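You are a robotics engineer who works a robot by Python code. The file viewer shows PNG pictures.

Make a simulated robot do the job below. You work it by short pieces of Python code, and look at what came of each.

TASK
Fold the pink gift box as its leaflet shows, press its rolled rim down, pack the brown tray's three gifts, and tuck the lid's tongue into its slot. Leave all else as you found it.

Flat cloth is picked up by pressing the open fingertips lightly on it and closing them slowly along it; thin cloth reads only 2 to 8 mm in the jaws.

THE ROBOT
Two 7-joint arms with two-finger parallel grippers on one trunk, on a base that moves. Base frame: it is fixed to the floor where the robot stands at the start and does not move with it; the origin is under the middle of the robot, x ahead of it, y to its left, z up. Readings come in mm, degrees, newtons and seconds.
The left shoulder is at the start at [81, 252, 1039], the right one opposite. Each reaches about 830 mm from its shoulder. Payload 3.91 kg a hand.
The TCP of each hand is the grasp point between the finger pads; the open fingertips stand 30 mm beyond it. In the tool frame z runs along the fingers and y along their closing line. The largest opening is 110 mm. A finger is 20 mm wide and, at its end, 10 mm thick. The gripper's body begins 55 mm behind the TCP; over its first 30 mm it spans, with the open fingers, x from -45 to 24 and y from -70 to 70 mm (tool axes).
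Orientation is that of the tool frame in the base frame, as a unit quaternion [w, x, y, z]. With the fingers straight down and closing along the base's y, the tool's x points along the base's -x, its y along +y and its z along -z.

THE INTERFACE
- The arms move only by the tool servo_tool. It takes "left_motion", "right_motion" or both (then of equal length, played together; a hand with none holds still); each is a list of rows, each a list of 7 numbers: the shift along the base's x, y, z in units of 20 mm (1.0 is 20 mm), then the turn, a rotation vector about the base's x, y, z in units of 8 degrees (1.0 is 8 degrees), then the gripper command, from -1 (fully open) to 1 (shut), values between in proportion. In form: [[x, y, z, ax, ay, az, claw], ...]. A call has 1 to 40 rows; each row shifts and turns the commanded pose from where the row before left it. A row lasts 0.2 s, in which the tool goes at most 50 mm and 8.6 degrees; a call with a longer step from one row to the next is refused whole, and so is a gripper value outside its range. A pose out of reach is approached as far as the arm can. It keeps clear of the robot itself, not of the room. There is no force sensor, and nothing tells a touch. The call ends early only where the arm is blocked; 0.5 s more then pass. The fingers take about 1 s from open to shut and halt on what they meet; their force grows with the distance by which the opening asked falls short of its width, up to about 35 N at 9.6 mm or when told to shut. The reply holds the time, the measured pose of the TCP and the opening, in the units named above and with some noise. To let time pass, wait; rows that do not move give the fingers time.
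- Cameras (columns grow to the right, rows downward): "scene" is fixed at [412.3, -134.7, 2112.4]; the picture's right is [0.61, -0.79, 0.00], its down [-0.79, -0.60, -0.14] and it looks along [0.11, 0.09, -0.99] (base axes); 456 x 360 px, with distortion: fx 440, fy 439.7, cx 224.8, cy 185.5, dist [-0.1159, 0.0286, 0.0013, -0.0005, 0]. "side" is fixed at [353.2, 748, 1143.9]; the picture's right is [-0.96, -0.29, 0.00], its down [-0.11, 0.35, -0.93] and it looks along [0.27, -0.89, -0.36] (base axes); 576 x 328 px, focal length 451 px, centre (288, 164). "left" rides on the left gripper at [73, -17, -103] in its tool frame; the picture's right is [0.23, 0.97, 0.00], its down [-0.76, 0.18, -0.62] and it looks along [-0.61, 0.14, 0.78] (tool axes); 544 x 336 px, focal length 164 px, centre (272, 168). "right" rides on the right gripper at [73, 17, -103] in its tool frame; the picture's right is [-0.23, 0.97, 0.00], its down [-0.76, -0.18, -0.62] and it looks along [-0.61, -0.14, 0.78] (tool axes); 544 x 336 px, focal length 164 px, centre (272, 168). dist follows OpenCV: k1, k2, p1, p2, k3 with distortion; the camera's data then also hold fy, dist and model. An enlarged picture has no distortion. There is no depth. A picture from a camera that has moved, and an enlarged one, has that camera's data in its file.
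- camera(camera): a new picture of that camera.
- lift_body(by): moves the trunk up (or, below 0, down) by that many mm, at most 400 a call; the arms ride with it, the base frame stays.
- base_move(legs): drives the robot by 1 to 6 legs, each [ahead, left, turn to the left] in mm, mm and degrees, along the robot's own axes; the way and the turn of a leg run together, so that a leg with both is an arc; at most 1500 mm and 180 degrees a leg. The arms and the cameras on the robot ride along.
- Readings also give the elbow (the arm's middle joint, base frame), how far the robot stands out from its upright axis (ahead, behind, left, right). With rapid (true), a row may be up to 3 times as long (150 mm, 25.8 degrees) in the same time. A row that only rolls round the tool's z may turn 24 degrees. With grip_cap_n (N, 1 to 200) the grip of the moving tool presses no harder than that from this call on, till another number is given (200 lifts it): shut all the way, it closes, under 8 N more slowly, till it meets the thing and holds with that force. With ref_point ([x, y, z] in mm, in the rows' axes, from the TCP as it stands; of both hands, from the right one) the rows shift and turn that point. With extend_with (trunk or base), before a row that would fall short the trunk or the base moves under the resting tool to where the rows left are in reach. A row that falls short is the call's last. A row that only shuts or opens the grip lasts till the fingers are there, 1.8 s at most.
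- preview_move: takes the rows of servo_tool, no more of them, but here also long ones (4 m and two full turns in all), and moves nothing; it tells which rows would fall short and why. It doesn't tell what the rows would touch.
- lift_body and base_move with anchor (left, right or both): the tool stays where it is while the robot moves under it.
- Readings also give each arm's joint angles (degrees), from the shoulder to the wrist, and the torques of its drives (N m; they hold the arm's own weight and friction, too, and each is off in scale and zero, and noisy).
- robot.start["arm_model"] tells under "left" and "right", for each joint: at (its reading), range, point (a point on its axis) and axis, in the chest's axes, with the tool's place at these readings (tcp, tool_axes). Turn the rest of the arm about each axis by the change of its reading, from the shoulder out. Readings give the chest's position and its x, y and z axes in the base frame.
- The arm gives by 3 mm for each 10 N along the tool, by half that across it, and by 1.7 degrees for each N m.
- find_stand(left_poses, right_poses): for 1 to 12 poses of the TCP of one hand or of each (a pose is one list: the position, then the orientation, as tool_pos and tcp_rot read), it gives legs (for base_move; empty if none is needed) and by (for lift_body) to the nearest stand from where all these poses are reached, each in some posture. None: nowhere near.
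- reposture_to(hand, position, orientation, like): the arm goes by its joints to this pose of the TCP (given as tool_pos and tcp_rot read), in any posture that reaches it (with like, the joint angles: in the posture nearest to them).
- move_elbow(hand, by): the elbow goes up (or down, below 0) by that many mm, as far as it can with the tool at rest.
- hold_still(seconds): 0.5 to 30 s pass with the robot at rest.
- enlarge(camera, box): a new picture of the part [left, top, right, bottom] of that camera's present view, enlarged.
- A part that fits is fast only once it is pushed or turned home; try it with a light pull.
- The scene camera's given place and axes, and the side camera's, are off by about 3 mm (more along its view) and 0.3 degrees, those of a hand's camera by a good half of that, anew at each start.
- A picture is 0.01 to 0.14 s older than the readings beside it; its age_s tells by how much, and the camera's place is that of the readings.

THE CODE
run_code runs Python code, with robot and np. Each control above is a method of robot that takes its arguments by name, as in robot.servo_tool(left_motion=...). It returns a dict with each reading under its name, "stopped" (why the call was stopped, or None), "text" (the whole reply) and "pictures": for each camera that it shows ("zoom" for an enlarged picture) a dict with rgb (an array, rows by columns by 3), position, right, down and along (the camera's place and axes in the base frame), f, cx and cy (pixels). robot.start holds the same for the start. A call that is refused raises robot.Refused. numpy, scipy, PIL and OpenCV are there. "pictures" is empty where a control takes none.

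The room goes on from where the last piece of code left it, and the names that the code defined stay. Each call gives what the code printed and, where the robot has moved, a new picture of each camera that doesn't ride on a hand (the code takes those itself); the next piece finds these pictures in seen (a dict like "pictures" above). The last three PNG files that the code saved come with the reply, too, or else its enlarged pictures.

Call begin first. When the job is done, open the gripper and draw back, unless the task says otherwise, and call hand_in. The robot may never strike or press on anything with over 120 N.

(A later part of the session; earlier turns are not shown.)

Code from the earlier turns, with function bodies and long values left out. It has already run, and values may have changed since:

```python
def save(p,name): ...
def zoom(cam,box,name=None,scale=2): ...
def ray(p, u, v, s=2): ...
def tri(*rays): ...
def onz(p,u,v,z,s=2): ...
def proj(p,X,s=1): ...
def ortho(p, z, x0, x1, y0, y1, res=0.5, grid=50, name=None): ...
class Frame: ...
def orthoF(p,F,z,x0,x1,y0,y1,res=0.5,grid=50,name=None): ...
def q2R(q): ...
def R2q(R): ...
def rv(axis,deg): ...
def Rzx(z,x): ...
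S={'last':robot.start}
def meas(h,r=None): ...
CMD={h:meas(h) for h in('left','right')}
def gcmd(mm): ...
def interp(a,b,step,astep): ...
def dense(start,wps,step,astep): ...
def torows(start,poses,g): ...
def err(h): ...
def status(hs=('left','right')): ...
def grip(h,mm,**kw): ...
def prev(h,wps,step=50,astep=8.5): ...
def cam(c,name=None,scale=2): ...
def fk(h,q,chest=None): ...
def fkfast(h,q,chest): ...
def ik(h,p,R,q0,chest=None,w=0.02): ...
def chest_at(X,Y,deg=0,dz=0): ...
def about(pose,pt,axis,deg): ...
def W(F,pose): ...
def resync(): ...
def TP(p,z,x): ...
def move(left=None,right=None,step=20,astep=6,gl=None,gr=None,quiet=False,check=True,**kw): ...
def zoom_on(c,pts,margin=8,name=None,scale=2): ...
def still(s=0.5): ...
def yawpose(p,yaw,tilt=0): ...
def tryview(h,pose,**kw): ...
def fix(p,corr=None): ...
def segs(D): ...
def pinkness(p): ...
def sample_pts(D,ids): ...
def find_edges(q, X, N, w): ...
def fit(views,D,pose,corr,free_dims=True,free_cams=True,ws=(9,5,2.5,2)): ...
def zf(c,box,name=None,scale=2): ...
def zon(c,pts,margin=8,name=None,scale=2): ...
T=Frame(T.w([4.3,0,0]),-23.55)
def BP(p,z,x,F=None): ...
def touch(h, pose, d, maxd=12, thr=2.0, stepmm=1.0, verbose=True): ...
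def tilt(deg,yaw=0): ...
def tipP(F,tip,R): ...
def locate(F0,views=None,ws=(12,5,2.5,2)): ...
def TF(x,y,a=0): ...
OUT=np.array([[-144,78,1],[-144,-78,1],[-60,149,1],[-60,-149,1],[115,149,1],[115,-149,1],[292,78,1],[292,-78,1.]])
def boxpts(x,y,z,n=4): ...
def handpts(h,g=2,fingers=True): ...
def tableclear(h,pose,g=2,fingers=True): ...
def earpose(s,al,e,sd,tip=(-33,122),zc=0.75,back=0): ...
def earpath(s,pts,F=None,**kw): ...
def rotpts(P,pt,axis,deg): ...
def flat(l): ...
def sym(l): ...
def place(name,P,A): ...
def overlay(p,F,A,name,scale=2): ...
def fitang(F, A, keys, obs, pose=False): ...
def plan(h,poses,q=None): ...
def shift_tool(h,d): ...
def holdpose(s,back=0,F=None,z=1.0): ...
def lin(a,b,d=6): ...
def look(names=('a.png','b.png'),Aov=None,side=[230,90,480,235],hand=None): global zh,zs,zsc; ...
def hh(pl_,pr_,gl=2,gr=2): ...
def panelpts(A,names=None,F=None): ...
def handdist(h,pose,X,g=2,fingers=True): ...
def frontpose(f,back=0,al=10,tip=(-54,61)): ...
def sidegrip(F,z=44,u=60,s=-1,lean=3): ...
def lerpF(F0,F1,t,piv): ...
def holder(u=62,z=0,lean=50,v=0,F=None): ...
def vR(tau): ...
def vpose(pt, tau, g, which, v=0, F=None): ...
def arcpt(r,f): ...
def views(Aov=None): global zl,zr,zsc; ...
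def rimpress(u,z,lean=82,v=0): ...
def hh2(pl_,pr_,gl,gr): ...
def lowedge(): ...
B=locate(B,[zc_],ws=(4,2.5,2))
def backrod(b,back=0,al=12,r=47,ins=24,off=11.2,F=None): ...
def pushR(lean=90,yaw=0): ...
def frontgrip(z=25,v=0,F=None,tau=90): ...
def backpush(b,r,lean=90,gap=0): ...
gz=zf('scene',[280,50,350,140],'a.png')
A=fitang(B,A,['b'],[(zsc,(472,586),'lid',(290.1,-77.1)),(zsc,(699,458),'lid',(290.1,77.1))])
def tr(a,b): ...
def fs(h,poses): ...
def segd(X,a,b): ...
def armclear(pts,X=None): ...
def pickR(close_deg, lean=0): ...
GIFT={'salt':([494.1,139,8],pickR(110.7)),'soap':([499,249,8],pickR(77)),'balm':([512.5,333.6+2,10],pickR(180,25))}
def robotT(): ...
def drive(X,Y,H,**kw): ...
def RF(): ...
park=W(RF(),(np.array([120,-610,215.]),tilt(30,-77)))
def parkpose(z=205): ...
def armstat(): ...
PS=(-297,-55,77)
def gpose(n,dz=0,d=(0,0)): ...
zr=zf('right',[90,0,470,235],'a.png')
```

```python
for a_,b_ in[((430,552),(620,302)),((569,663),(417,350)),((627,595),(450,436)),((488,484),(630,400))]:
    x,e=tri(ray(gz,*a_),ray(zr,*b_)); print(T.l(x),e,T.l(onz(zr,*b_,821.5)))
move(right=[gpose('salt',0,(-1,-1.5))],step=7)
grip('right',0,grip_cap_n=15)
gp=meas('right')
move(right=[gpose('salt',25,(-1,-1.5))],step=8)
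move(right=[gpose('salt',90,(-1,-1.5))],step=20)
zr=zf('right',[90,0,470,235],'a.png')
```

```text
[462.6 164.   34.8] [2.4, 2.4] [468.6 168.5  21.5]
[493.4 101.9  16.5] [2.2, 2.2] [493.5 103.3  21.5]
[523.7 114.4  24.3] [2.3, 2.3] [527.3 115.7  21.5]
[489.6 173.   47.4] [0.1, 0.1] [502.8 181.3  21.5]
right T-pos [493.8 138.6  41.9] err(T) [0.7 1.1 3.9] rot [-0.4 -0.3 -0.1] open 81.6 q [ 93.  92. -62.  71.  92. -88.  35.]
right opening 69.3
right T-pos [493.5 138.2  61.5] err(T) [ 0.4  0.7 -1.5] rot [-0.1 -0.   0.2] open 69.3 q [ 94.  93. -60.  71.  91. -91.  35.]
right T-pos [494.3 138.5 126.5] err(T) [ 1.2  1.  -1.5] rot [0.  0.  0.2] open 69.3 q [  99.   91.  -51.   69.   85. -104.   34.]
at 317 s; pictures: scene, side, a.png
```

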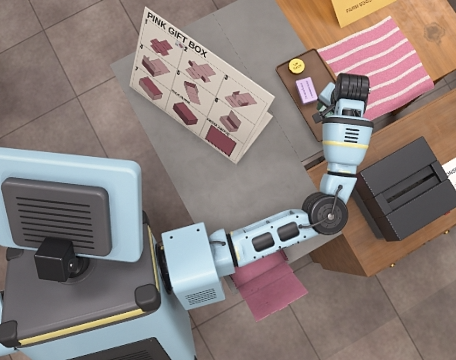

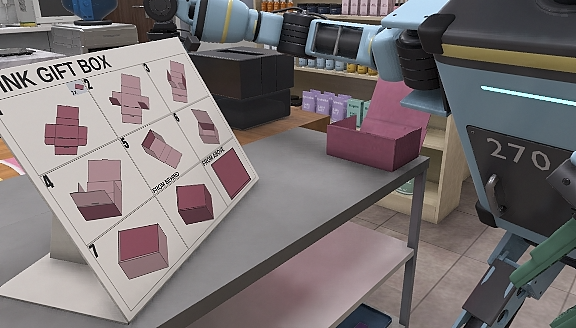

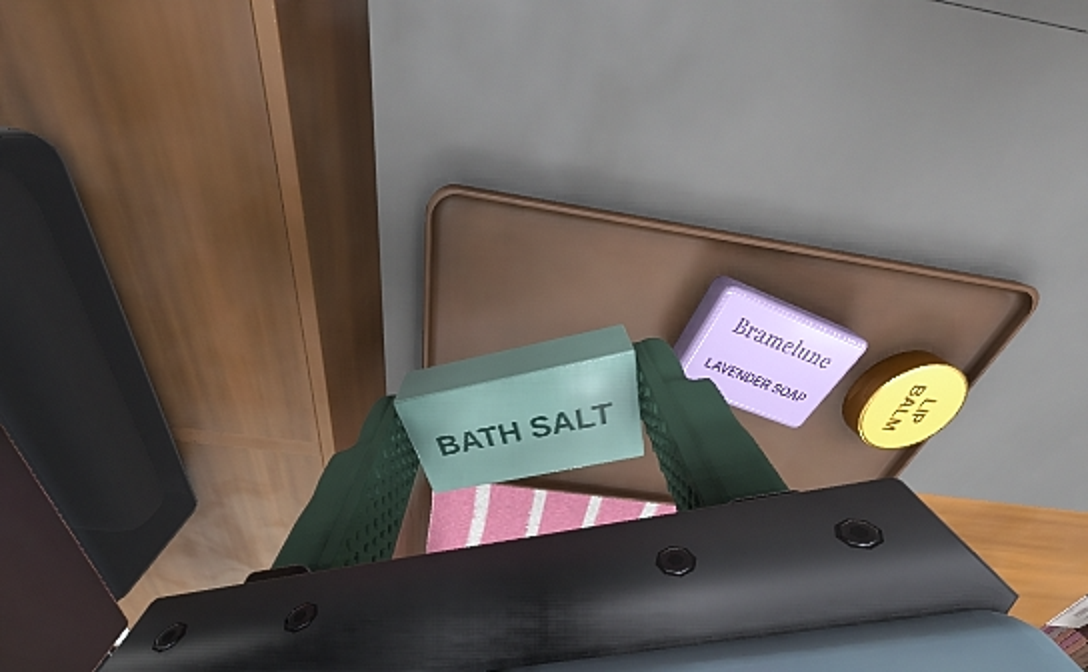

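```python
still(1.0)
zr=zf('right',[90,0,470,235]); g2=zf('scene',[262,35,372,155])
i1=orthoF(zr,T,10,430,560,70,380,res=0.3,grid=20); i2=orthoF(g2,T,10,430,560,70,380,res=0.3,grid=20)
save(np.vstack([i1,i2]),'a.png')
i1=orthoF(zr,T,20,450,560,190,380,res=0.25,grid=10); i2=orthoF(g2,T,20,450,560,190,380,res=0.25,grid=10)
save(np.vstack([i1,i2]),'b.png'); status(['right'])
```

```text
right T-pos [494.3 138.5 125.9] err(T) [ 1.2  1.  -2.1] rot [-0.1 -0.   0.2] open 69.3 q [  99.   91.  -51.   69.   85. -104.   34.]
at 318 s; pictures: scene, side, a.png, b.png
```

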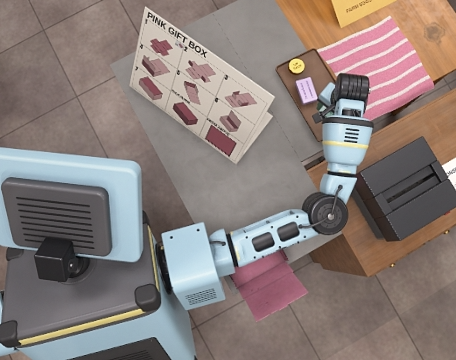

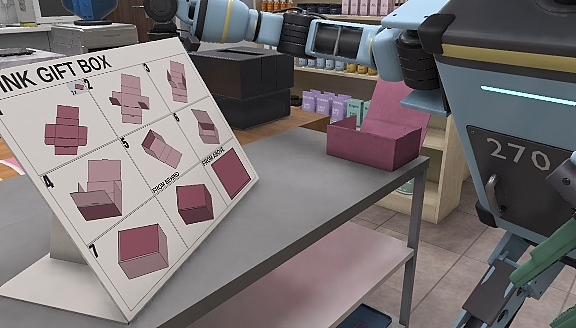

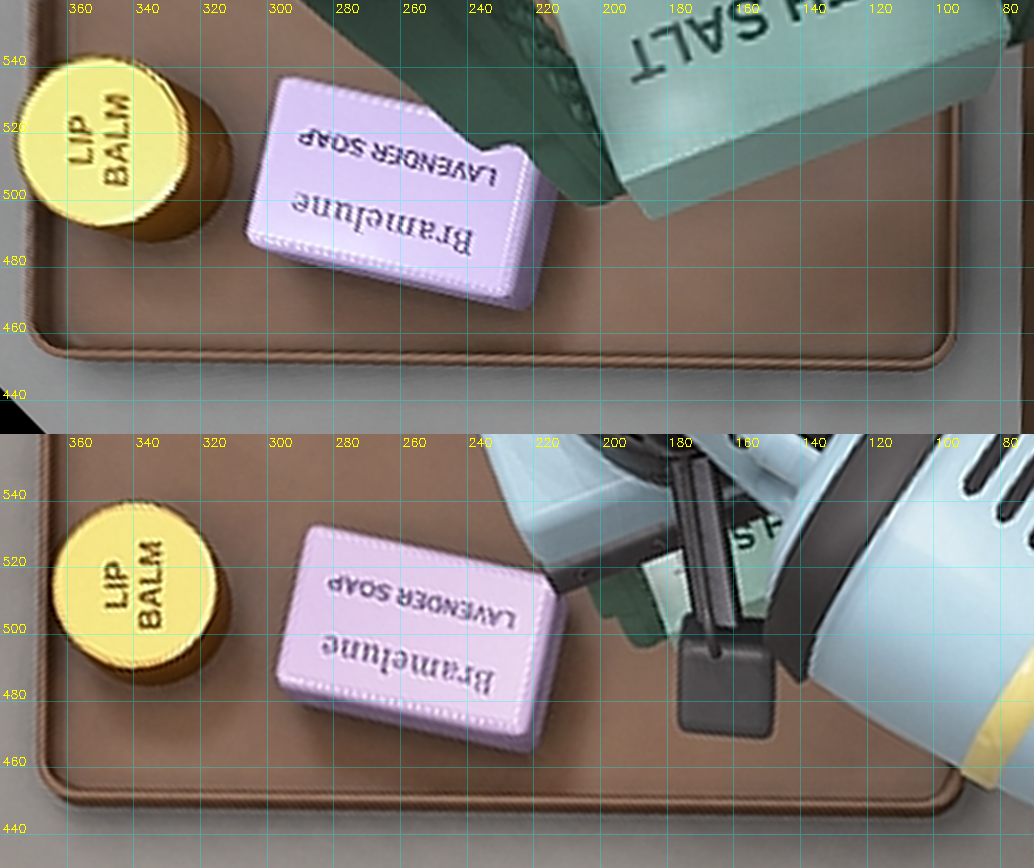

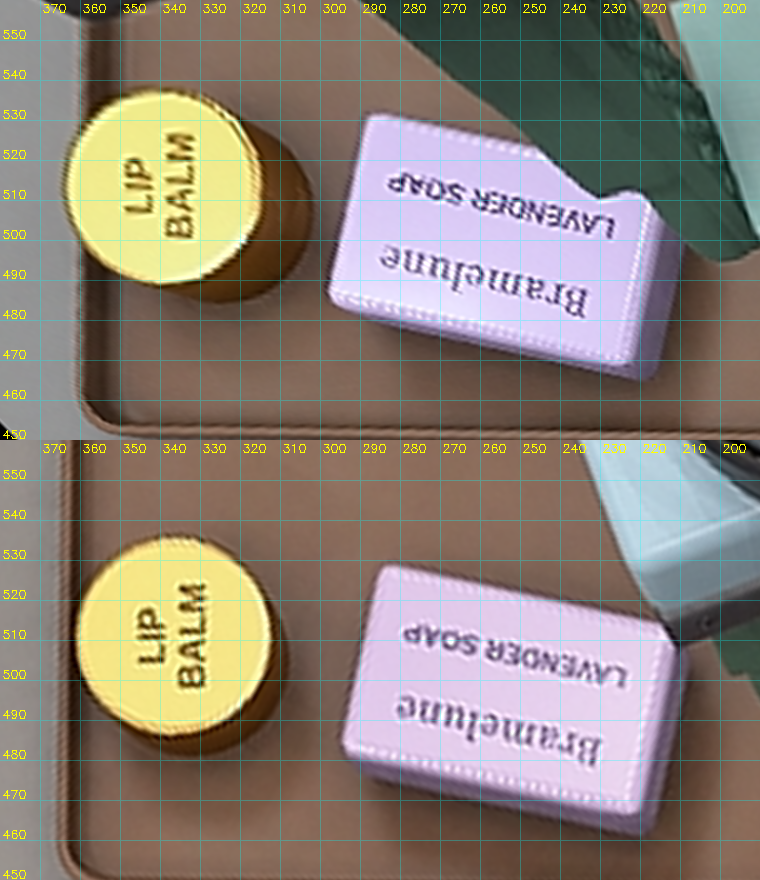

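```python
QS=(-430,-70,20)
def carrypose(R_T=None): 
    return W(RF(),(np.array([250,-610,205.]),tilt(8,-62)))
move(right=[gpose('salt',140,(-30,-30)),carrypose()],step=20,astep=6); armstat()
drive(-430,-70,77); drive(*QS); status(['right']); armstat()
def inbox(u,v,z,lean=0,F=None):
    a=np.radians(lean); return tipP(F or B,[u,v,z],Rzx([0,np.sin(a),-np.cos(a)],[0,-1,0]))
wp=[inbox(120,-40,195),inbox(55,-20,170),inbox(60,-20,110)]
print([round(handdist('right',p,panelpts(A),70)) for p in dense(CMD['right'],wp,30,8)])
move(right=wp,step=25,astep=7); armstat()
zr=zf('right',[60,0,490,266]); overlay(zr,B,A,'a.png'); zsc=zon('scene',B.w(OUT[2:].tolist())); overlay(zsc,B,A,'b.png');
```

```text
right T-pos [354.1  44.7 204.9] err(T) [ 0.7 -0.3 -0.1] rot [-0.2  0.3  0. ] open 69.3 q [101. 122. -50. 113. 102. -99.  58.]
elbow [ 221. -238.  313.] leaflet clear 157 box clear 82
robot at [-429.5  -73.1   76.8] stopped None stands out [490.0, 316.0, 580.0, 650.0]
robot at [-428.9  -68.2   19.8] stopped None stands out [490.0, 316.0, 579.0, 651.0]
right T-pos [  14.6 -555.7  205.3] err(T) [0. 0. 0.] rot [0. 0. 0.] open 69.3 q [101. 122. -50. 113. 102. -99.  58.]
elbow [-296. -600.  312.] leaflet clear 609 box clear 232
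[227, 202, 178, 151, 124, 96, 70, 47, 32, 34, 47, 37, 40, 56, 69, 84, 98, 81, 62, 43]
right T-pos [  79.6 -106.2  138.3] err(T) [-1.4  1.6 -1.7] rot [-0.1  0.1 -0.1] open 69.3 q [-14. 139.  54. 114. 117. -74.  79.]
elbow [  -3. -394.  400.] leaflet clear 333 box clear 138
at 331 s; pictures: scene, side, a.png, b.png
```

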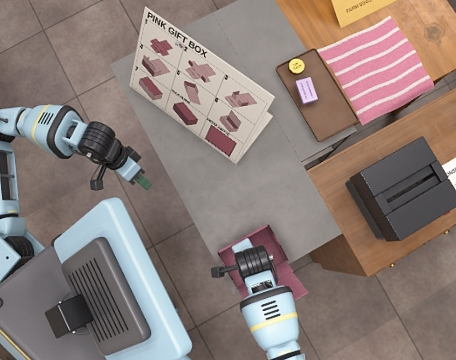

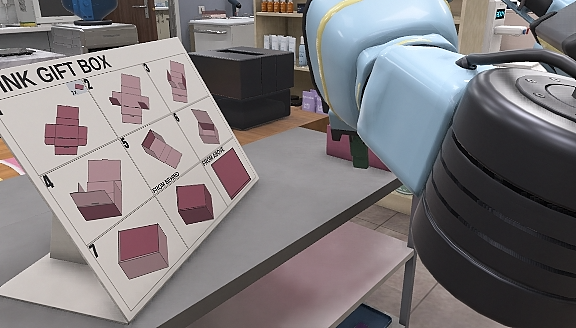

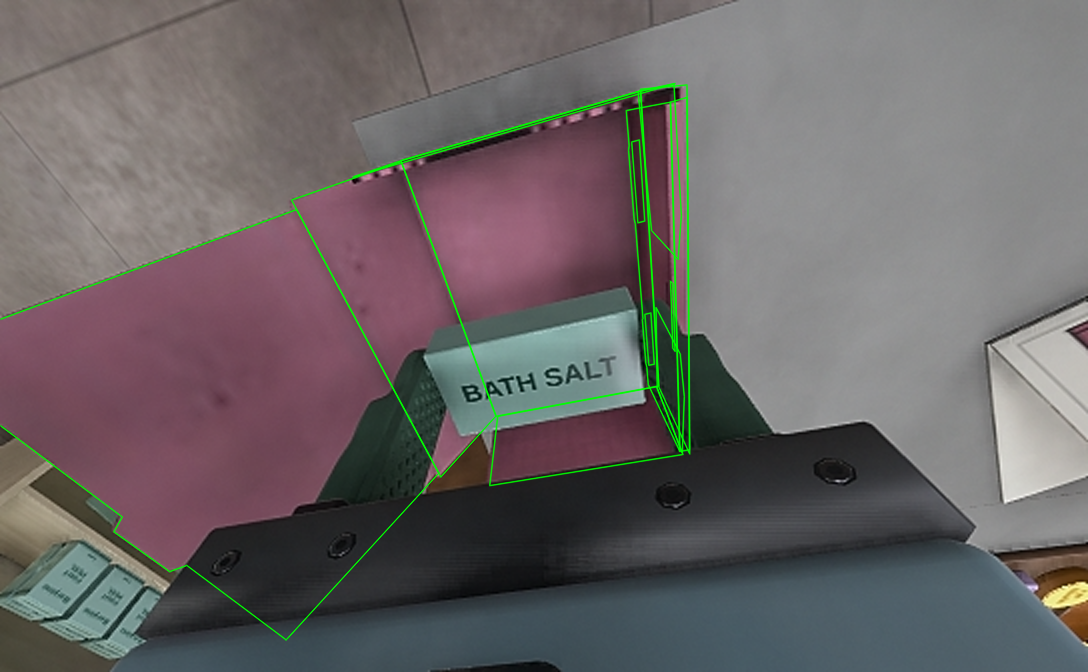

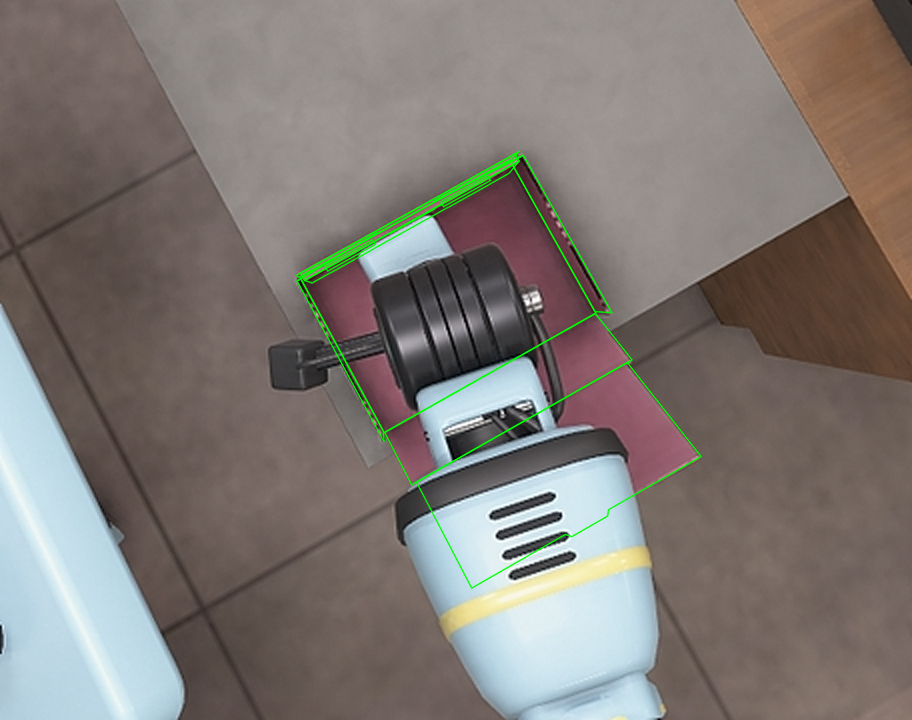

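```python
def inhand(z,px,zt):
    p,R=meas('right'); out=[]
    for u,v in px:
        o,d=ray(z,u,v); o=(o-p)@R; d=d@R; out.append(o+d*(zt-o[2])/d[2])
    return np.array(out)
print('grasp tip z',gp[0][2]-830)
for zt in(16,18,20):
    c=inhand(zr,[(427,352),(637,307),(645,403),(457,435)],zt); print(zt,c.mean(0),[round(float(np.linalg.norm(c[i]-c[i-1])),1) for i in range(4)])
print(inhand(zr,[(431,331),(627,288)],36))
```

```text
grasp tip z 10.600000000000023
16 [-3.8 -1.3 16. ] [35.0, 66.5, 35.9, 69.1]
18 [-5.1 -1.6 18. ] [35.6, 67.7, 36.5, 70.2]
20 [-6.3 -1.9 20. ] [36.2, 68.8, 37.1, 71.4]
[[ 12.3 -37.5  36. ]
 [ 12.   32.8  36. ]]
at 331 s; pictures: none, as the robot has not moved
```

```python
move(right=[inbox(63,-61,90)],step=15)
move(right=[inbox(63,-61,25)],step=12); armstat()
move(right=[inbox(63,-61.5,8.5)]*2,step=4)
zr=zf('right',[90,0,470,235],'a.png')
grip('right',76)
move(right=[inbox(63,-61.5,30)],step=7); move(right=[inbox(60,-50,100)],step=15)
zr=zf('right',[60,0,490,266],'b.png')
```

```text
right T-pos [  38.9 -109.9  119.8] err(T) [-1.1  0.8 -0.2] rot [-0.1  0.1 -0.1] open 69.3 q [-12. 138.  52. 123. 115. -70.  86.]
right T-pos [  38.  -109.5   52.5] err(T) [-2.1  1.2 -2.5] rot [0.2 0.  0. ] open 69.3 q [-22. 138.  51. 125. 104. -65.  92.]
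elbow [  17. -393.  365.] leaflet clear 320 box clear 71
right T-pos [  37.5 -111.1   38.8] err(T) [-2.1 -0.3  0.3] rot [-0.1 -0.1  0. ] open 69.3 q [-23. 138.  50. 126. 101. -63.  93.]
right opening 76.0
right T-pos [  39.1 -109.7   59.6] err(T) [-0.4  1.1 -0.4] rot [0.4 0.3 0.1] open 76.0 q [-22. 137.  52. 125. 104. -66.  91.]
right T-pos [  49.1 -107.1  129. ] err(T) [-1.9  0.7 -1. ] rot [0.4 0.3 0.1] open 76.0 q [-16. 136.  57. 121. 114. -74.  86.]
at 338 s; pictures: scene, side, a.png, b.png
```

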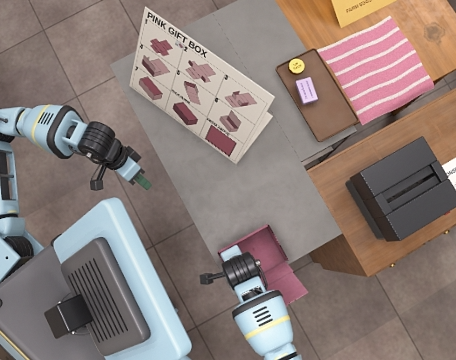

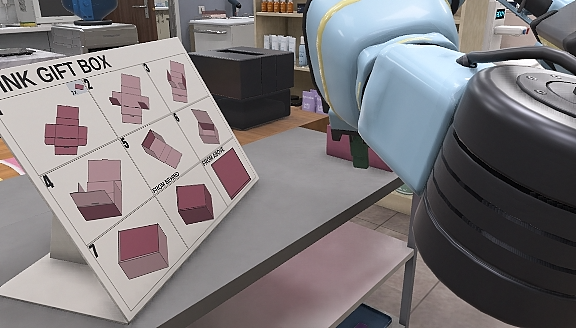

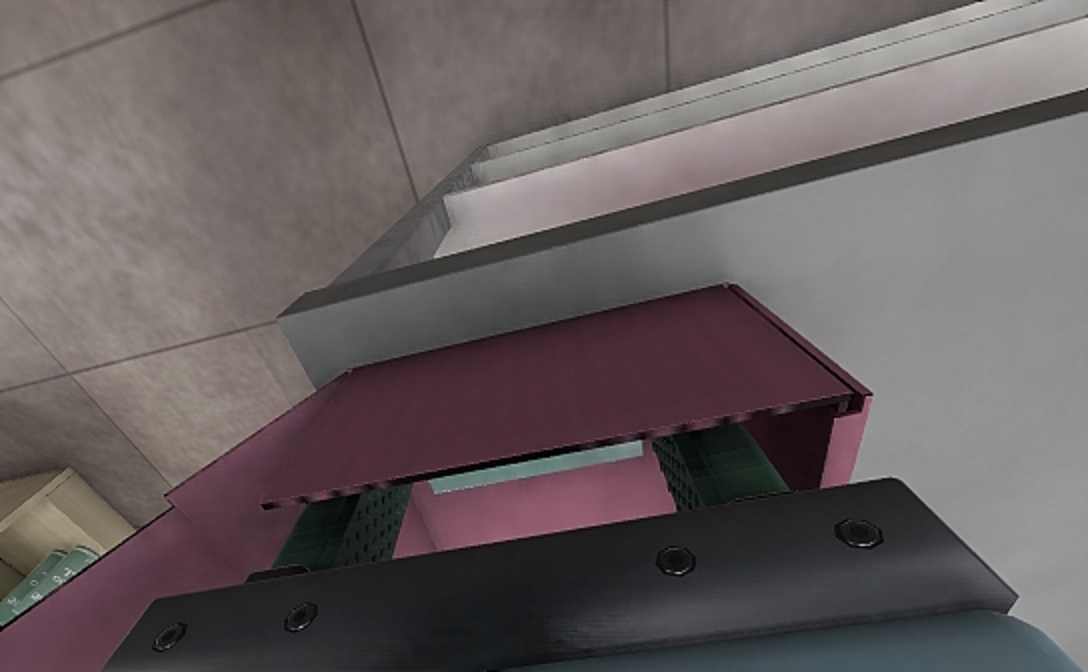

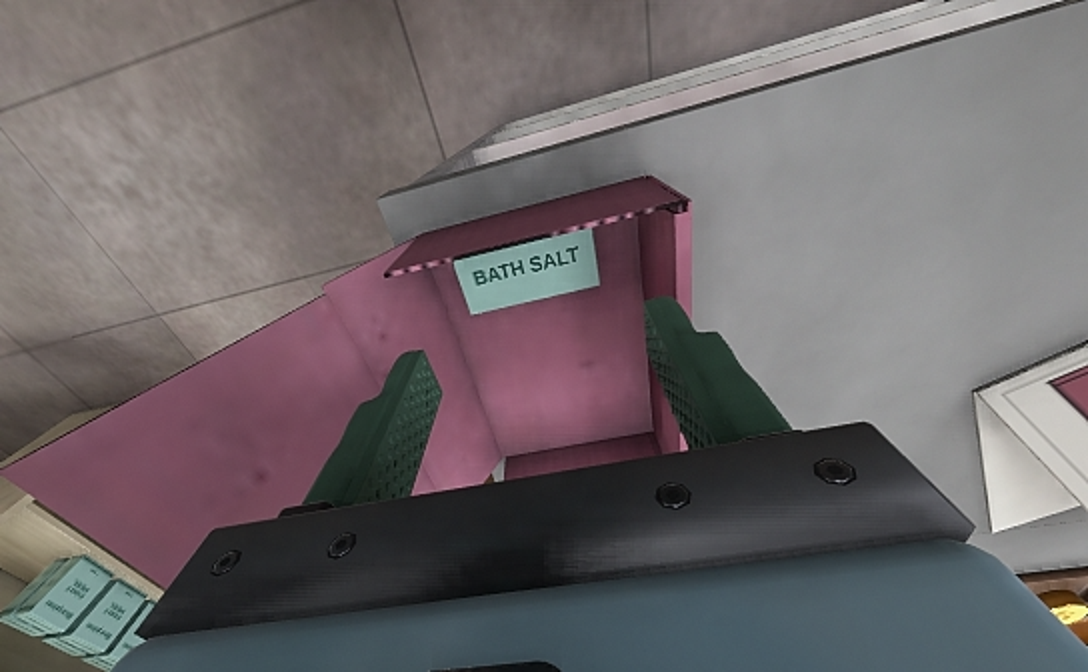

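```python
move(right=[inbox(55,-20,170),inbox(120,-40,195),carrypose()],step=25,astep=7); armstat()
drive(-430,-70,77); armstat(); drive(*PS); armstat()
GIFT['soap']=([500,255.5,9],pickR(77.5))
move(right=[tipP(T,[490,130,130],pickR(90))],step=25,astep=7,gr=86); armstat()
move(right=[gpose('soap',60,(0,-50))],step=20); armstat()
```

```text
NOTE ['right hand out of reach, approached as far as the arm can: row 15 (row 15: joint 6 at its end (1 is at the shoulder); short by 6.0 mm and 1.0 degrees)']
STOPPED None
right T-pos [  36.1 -357.4  215. ] err(T) [ 23.6 200.3  10. ] rot [ 1.7  4.  21.7] open 76.0 q [  14.   92.   54.  126.  109. -116.   81.]
Traceback (most recent call last):
  File "code75", line 2, in <module>
    move(right=[inbox(55,-20,170),inbox(120,-40,195),carrypose()],step=25,astep=7); armstat()
    ~~~~^^^^^^^^^^^^^^^^^^^^^^^^^^^^^^^^^^^^^^^^^^^^^^^^^^^^^^^^^^^^^^^^^^^^^^^^^^
  File "code15", line 22, in move
    raise RuntimeError('stopped')
RuntimeError: stopped
at 342 s; pictures: scene, side
```

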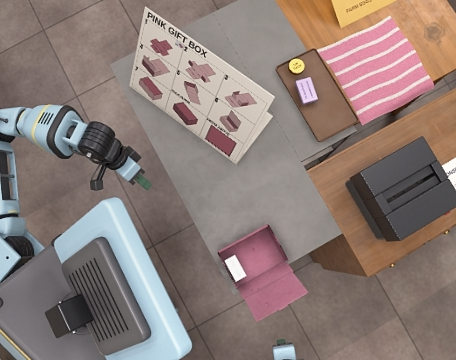

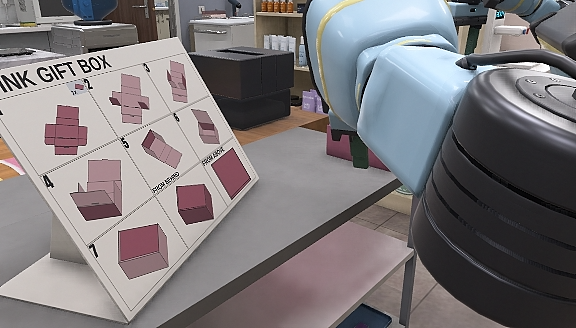

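```python
print(T.l(S['last']['right_elbow']))
p1=W(RF(),(np.array([330,-560,190.]),tilt(25,-62)))
prev('right',[p1,carrypose()])
move(right=[p1],step=25,astep=7); armstat()
cp=carrypose()
r=robot.reposture_to(hand='right',position=[float(x) for x in cp[0]],orientation=R2q(cp[1]),like=[105,115,-55,113,100,-100,58]); S['last']=r; CMD['right']=cp; print(r['stopped']); status(['right']); armstat()
```

```text
[-126.9 -577.4  262.6]
right 6 rows: every row is in reach
right T-pos [  71.6 -483.9  189.8] err(T) [ 0.8 -0.2 -0.2] rot [ 0.  -0.1  0.1] open 76.0 q [ 80. 121. -36. 126.  90. -83.  80.]
elbow [-255. -586.  359.] leaflet clear 608 box clear 204
None
right T-pos [  12.6 -558.7  205.1] err(T) [ 0.1 -0.9  0.1] rot [0.2 0.1 0.1] open 76.0 q [ 103.  122.  -52.  113.  102. -100.   58.]
elbow [-297. -601.  308.] leaflet clear 609 box clear 232
at 349 s; pictures: scene, side
```

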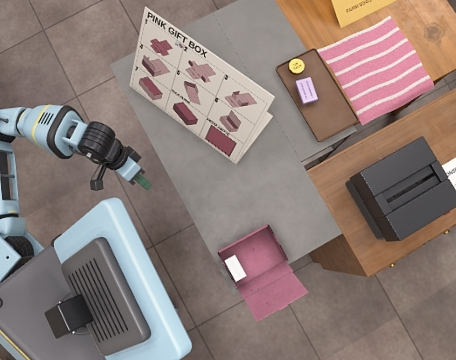

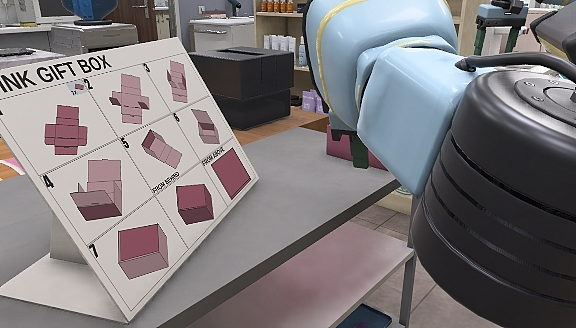

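```python
drive(-430,-70,77); armstat(); drive(*PS); armstat()
GIFT['soap']=([500,255.5,9],pickR(77.5))
move(right=[tipP(T,[490,130,110],pickR(90))],step=25,astep=7,gr=86); armstat()
move(right=[gpose('soap',45,(0,-50))],step=20); armstat()
move(right=[gpose('soap',35)],step=12); armstat(); still()
zr=zf('right',[90,0,470,235],'a.png'); orthoF(zr,T,20.5,450,560,190,380,res=0.2,grid=10,name='b.png');
```

```text
robot at [-430.3  -68.4   77.2] stopped None stands out [490.0, 316.0, 579.0, 653.0]
elbow [  90. -248.  308.] leaflet clear 202 box clear 75
robot at [-300.6  -55.8   76.8] stopped None stands out [490.0, 316.0, 580.0, 652.0]
elbow [ 221. -235.  308.] leaflet clear 155 box clear 80
right T-pos [491.7 129.4 140.6] err(T) [ 1.7 -0.6  0.6] rot [-0.1  0.1  0. ] open 86.5 q [  92.   93.  -43.   70.   86. -105.   54.]
elbow [295. -92. 252.] leaflet clear 123 box clear 99
right T-pos [502.4 207.   83.3] err(T) [ 2.4  1.5 -0.7] rot [-0.   0.2 -0.1] open 86.5 q [  95.   77.  -41.   58.   74. -104.   66.]
elbow [299. -16. 211.] leaflet clear 75 box clear 82
right T-pos [500.6 257.9  74.4] err(T) [0.6 2.4 0.4] rot [-0.   0.2 -0.1] open 86.5 q [ 102.   67.  -42.   48.   65. -104.   63.]
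elbow [290.  43. 202.] leaflet clear 42 box clear 87
at 360 s; pictures: scene, side, a.png, b.png
```

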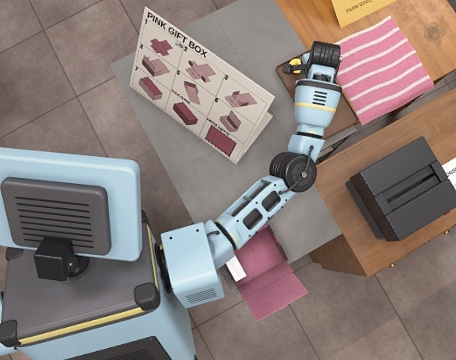

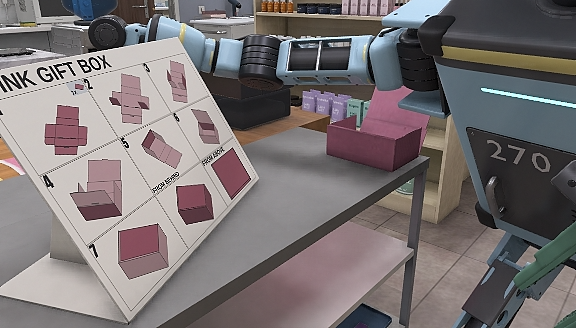

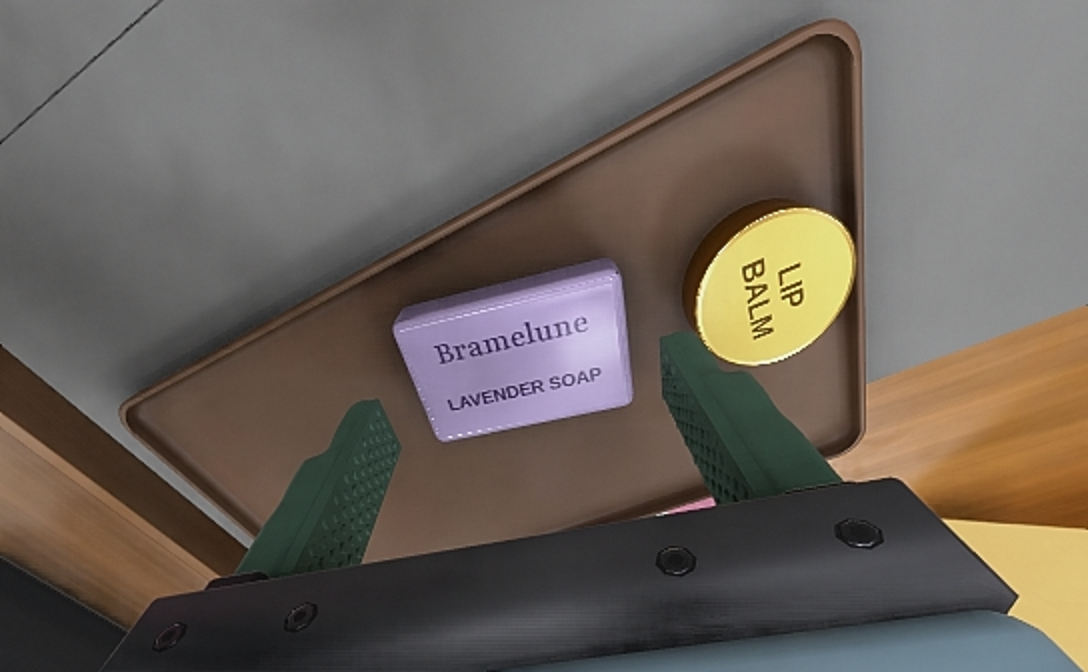

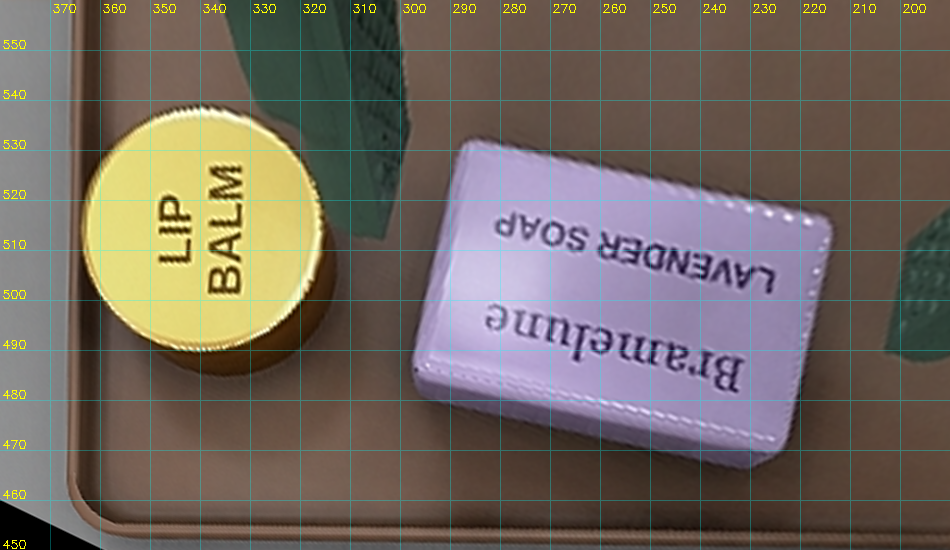

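```python
move(right=[gpose('soap',10,(0,-2.5)),gpose('soap',0,(0,-2.5))],step=7); armstat()
grip('right',0,grip_cap_n=15); gp=meas('right'); print(T.l(gp[0]))
move(right=[gpose('soap',25,(0,-2.5))],step=8)
move(right=[gpose('soap',55,(0,-50))],step=15); armstat()
zr=zf('right',[90,0,470,235],'a.png')
```

```text
right T-pos [501.3 253.5  38.9] err(T) [ 1.3  0.5 -0.1] rot [-0.   0.2 -0.1] open 86.5 q [ 97.  68. -44.  48.  68. -99.  64.]
elbow [291.  32. 193.] leaflet clear 53 box clear 79
right opening 77.5
[501.4 253.4  38.9]
right T-pos [502.2 253.4  63.7] err(T) [ 2.2  0.4 -0.3] rot [-0.   0.2 -0.1] open 77.5 q [ 100.   68.  -43.   48.   67. -102.   64.]
right T-pos [499.6 206.5  93.6] err(T) [-0.4  1.  -0.4] rot [ 0.1  0.2 -0.1] open 77.5 q [  95.   77.  -40.   58.   73. -105.   66.]
elbow [299. -16. 213.] leaflet clear 74 box clear 84
at 364 s; pictures: scene, side, a.png
```

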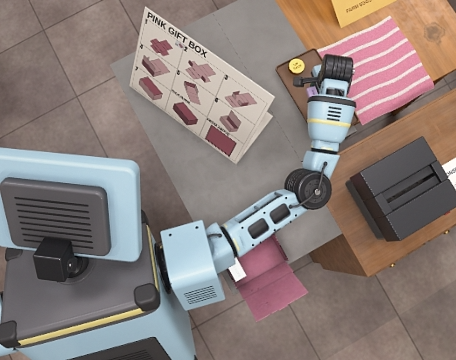

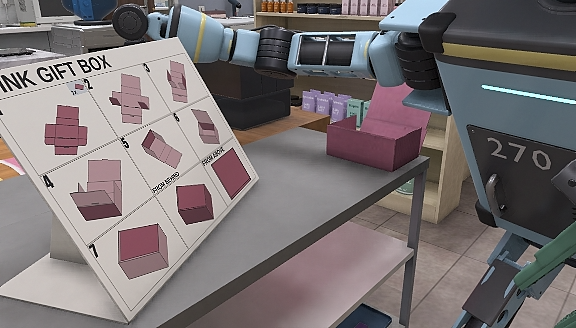

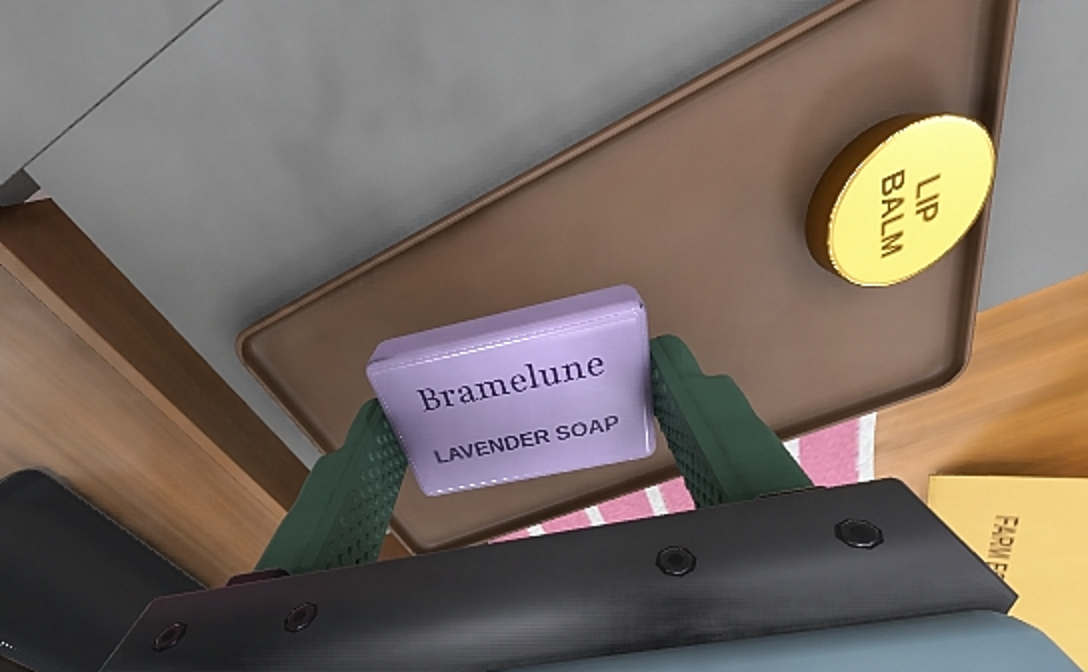

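```python
for zt in(17,19):
    c=inhand(zr,[(367,372),(643,303),(654,452),(424,496)],zt); print(zt,c.mean(0),[round(float(np.linalg.norm(c[i]-c[i-1])),1) for i in range(4)])
move(right=[tipP(T,[485,120,110],pickR(90)),carrypose()],step=20,astep=6); armstat()
QS=(-450,-90,0)
drive(-450,-85,77); drive(*QS); armstat()
via=[W(RF(),(np.array([480,-480,205.]),tilt(15,-30))),W(RF(),(np.array([570,-200,215.]),tilt(10,0)))]
wp=via+[inbox(55,30,175),inbox(62,45,110)]
print([round(handdist('right',p,panelpts(A),78)) for p in dense(CMD['right'],wp,30,8)])
move(right=wp,step=25,astep=7); armstat()
zr=zf('right',[60,0,490,266]); overlay(zr,B,A,'a.png'); orthoF(zr,B,19.5,-10,130,-90,90,res=0.25,grid=10,name='b.png');
```

```text
17 [-0.2  0.7 17. ] [45.8, 75.0, 46.7, 75.8]
19 [-1.4  0.4 19. ] [46.6, 76.2, 47.4, 77.1]
right T-pos [353.2  48.8 205.4] err(T) [ 2.4 -0.2  0.4] rot [-0.3  0.1 -0.2] open 77.5 q [100. 123. -50. 113. 103. -98.  58.]
elbow [ 219. -236.  317.] leaflet clear 154 box clear 86
robot at [-446.2  -84.7   76.8] stopped None stands out [490.0, 316.0, 580.0, 650.0]
robot at [-448.2  -87.5    0.2] stopped None stands out [490.0, 316.0, 579.0, 650.0]
elbow [-507. -634.  318.] leaflet clear 721 box clear 340
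[404, 384, 364, 343, 323, 303, 285, 269, 254, 229, 205, 180, 153, 127, 99, 72, 47, 29, 29, 42, 32, 24, 32, 53, 75, 97, 84, 63, 42]
right T-pos [ 144.4 -110.7  139.8] err(T) [-1.6 -0.7 -0.2] rot [ 0.  -0.1  0.1] open 77.5 q [132.   8. -86.  66.  96. -98.  59.]
elbow [ -39. -355.  285.] leaflet clear 310 box clear 81
at 381 s; pictures: scene, side, a.png, b.png
```

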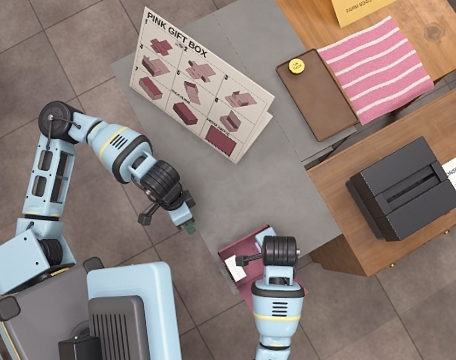

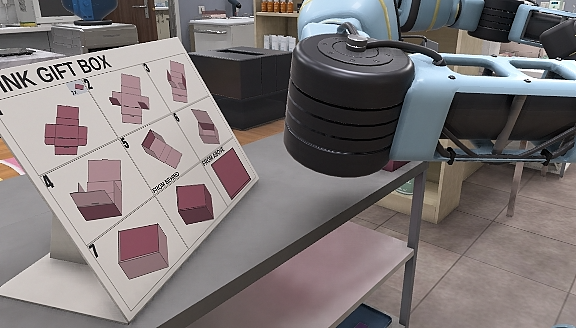

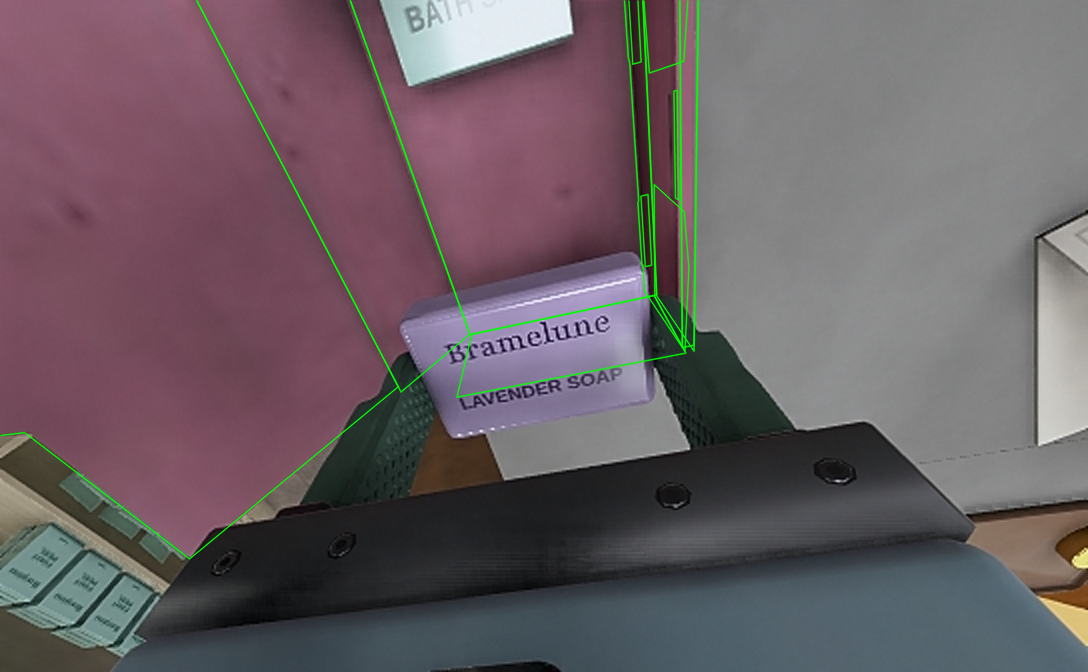

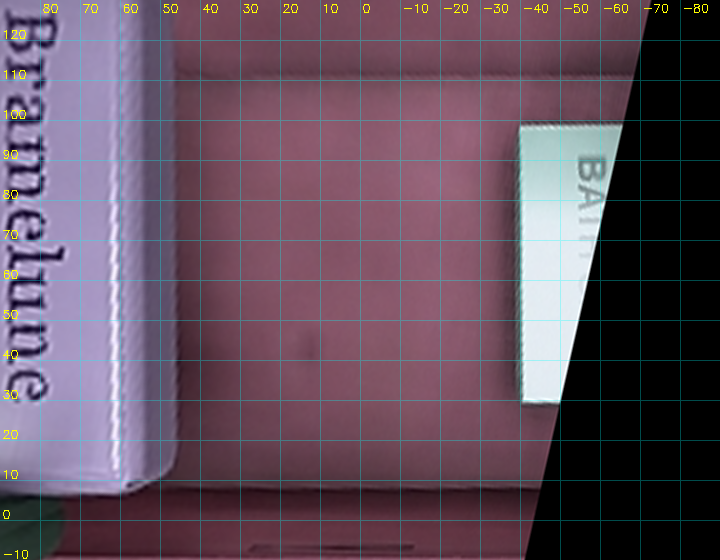

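```python
move(right=[inbox(63.5,51,80)],step=15)
move(right=[inbox(63.5,51,22)],step=10); armstat()
move(right=[inbox(63.5,51,7)]*2,step=4)
grip('right',83)
zr=zf('right',[90,0,470,235],'a.png')
move(right=[inbox(63.5,51,28)],step=6); move(right=[inbox(63,45,100)],step=15)
move(right=[inbox(55,10,130)],step=15); still()
zr=zf('right',[60,0,490,266]); overlay(zr,B,A,'b.png'); orthoF(zr,B,19,-10,130,-90,90,res=0.25,grid=10,name='c.png');
```

```text
right T-pos [ 150.7 -114.5  110.7] err(T) [-1.4 -3.   0.7] rot [ 0.  -0.1  0.1] open 77.5 q [129.   8. -87.  66.  94. -96.  58.]
right T-pos [ 150.4 -113.5   52.7] err(T) [-1.6 -2.   0.7] rot [ 0.1 -0.1  0.3] open 77.5 q [125.   9. -91.  68.  91. -90.  59.]
elbow [ -33. -361.  242.] leaflet clear 276 box clear 19
right T-pos [ 151.9 -115.1   36.8] err(T) [-0.2 -3.6 -0.2] rot [ 0.1 -0.1  0.1] open 77.5 q [124.   9. -91.  67.  90. -89.  59.]
right opening 83.6
right T-pos [ 151.2 -114.2   59.1] err(T) [-0.9 -2.7  1.1] rot [ 0.  -0.1  0.1] open 83.6 q [125.   9. -90.  67.  91. -91.  59.]
right T-pos [ 143.7 -113.2  131.9] err(T) [-2.4 -2.2  1.9] rot [ 0.  -0.1  0.4] open 83.6 q [131.   9. -86.  67.  94. -97.  59.]
right T-pos [ 109.4 -106.1  161.6] err(T) [-1.7 -3.2  1.6] rot [ 0.  -0.2  0.4] open 83.6 q [ 133.   10.  -84.   75.   97. -100.   66.]
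at 391 s; pictures: scene, side, a.png, b.png, c.png
```

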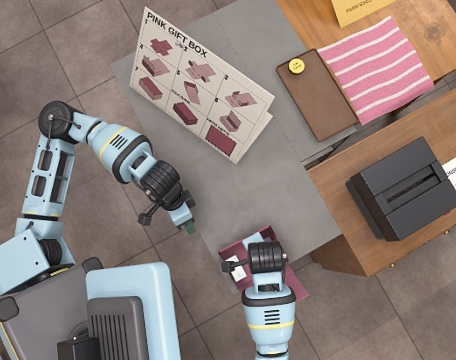

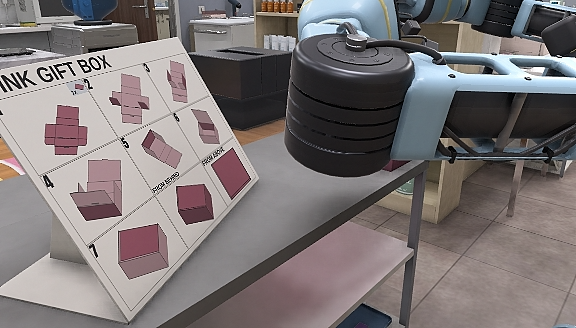

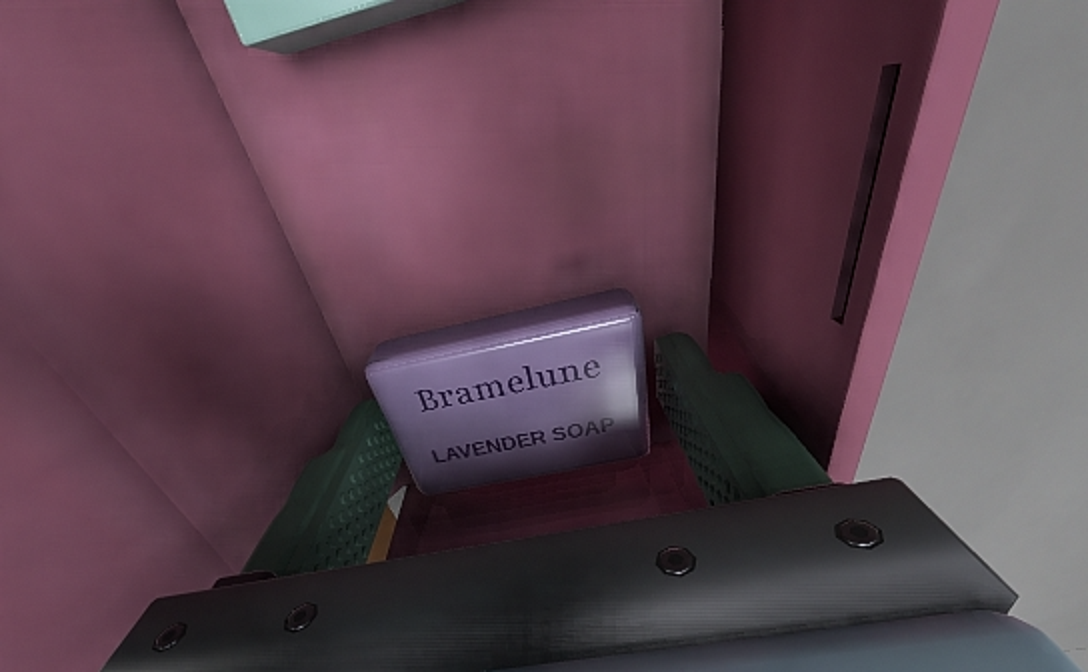

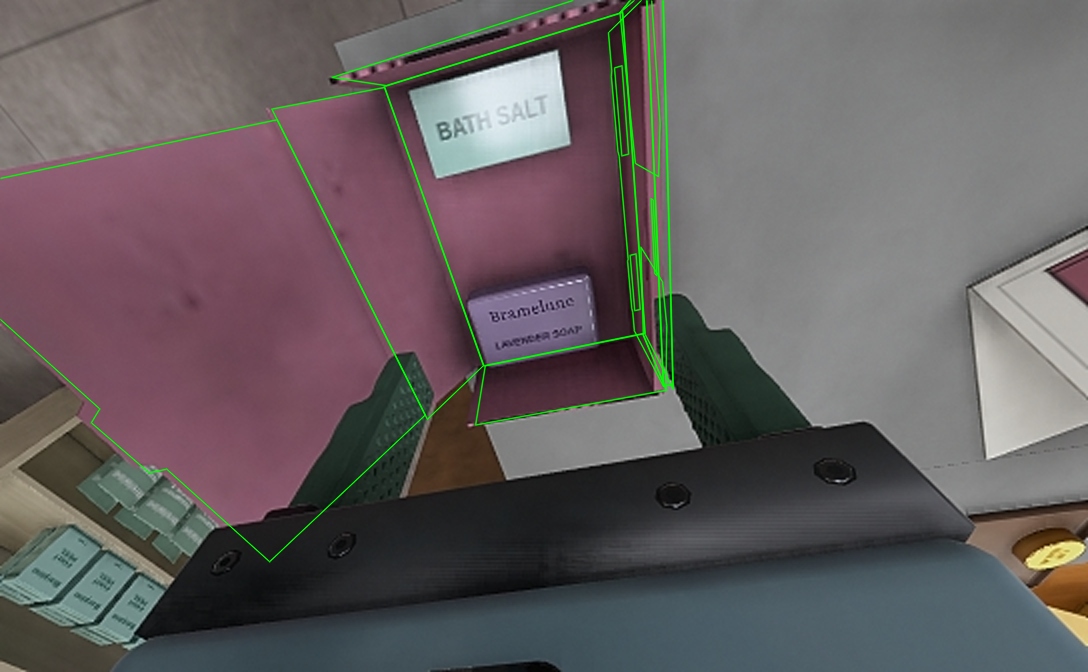

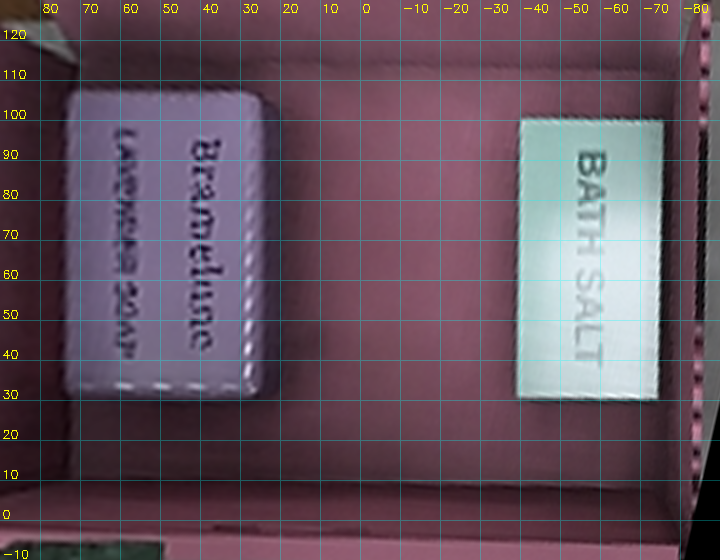

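```python
via=[W(RF(),(np.array([480,-480,205.]),tilt(15,-30))),W(RF(),(np.array([570,-200,215.]),tilt(10,0)))]
move(right=[inbox(55,30,175)]+via[::-1]+[carrypose()],step=25,astep=7); armstat()
B=locate(B,[],ws=()) if False else B
drive(-450,-85,77); drive(-290,-52,78); armstat()
GIFT['balm']=([514.5,340,11],pickR(180,24))
move(right=[tipP(T,[490,130,110],pickR(135,12))],step=25,astep=7,gr=62); armstat()
move(right=[gpose('balm',45,(0,-90))],step=20); armstat()
move(right=[gpose('balm',30,(0,-13))],step=12); armstat(); still()
zr=zf('right',[90,0,470,235],'a.png'); orthoF(zr,T,20,450,570,280,390,res=0.15,grid=10,name='b.png');
```

```text
right T-pos [-196.4 -698.5  207.1] err(T) [ 0.2 -1.6  2.1] rot [-0.1  0.1 -0.1] open 83.6 q [ 131.  114.  -68.  114.   92. -115.   61.]
elbow [-479. -659.  244.] leaflet clear 728 box clear 345
robot at [-456.4  -86.5   76. ] stopped None stands out [490.0, 314.0, 580.0, 651.0]
robot at [-280.6  -50.5   77.8] stopped None stands out [490.0, 314.0, 580.0, 651.0]
elbow [ 265. -203.  245.] leaflet clear 146 box clear 56
right T-pos [484.1 123.2 138.3] err(T) [-1.5 -2.4 -1. ] rot [-0.3 -0.   0.1] open 62.5 q [112. 106. -67.  88.  89. -90.  16.]
elbow [ 288. -154.  262.] leaflet clear 118 box clear 98
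right T-pos [514.  234.7  81.7] err(T) [-0.5 -3.1 -1.7] rot [0.1 0.2 0.2] open 62.5 q [109.  91. -72.  67. 104. -74. -38.]
elbow [311. -71. 240.] leaflet clear 114 box clear 99
right T-pos [512.  313.1  67.6] err(T) [-2.5 -1.6 -0.8] rot [ 0.1 -0.1  0. ] open 62.5 q [110.  78. -71.  55.  99. -73. -37.]
elbow [311.   2. 229.] leaflet clear 72 box clear 99
at 411 s; pictures: scene, side, a.png, b.png
```

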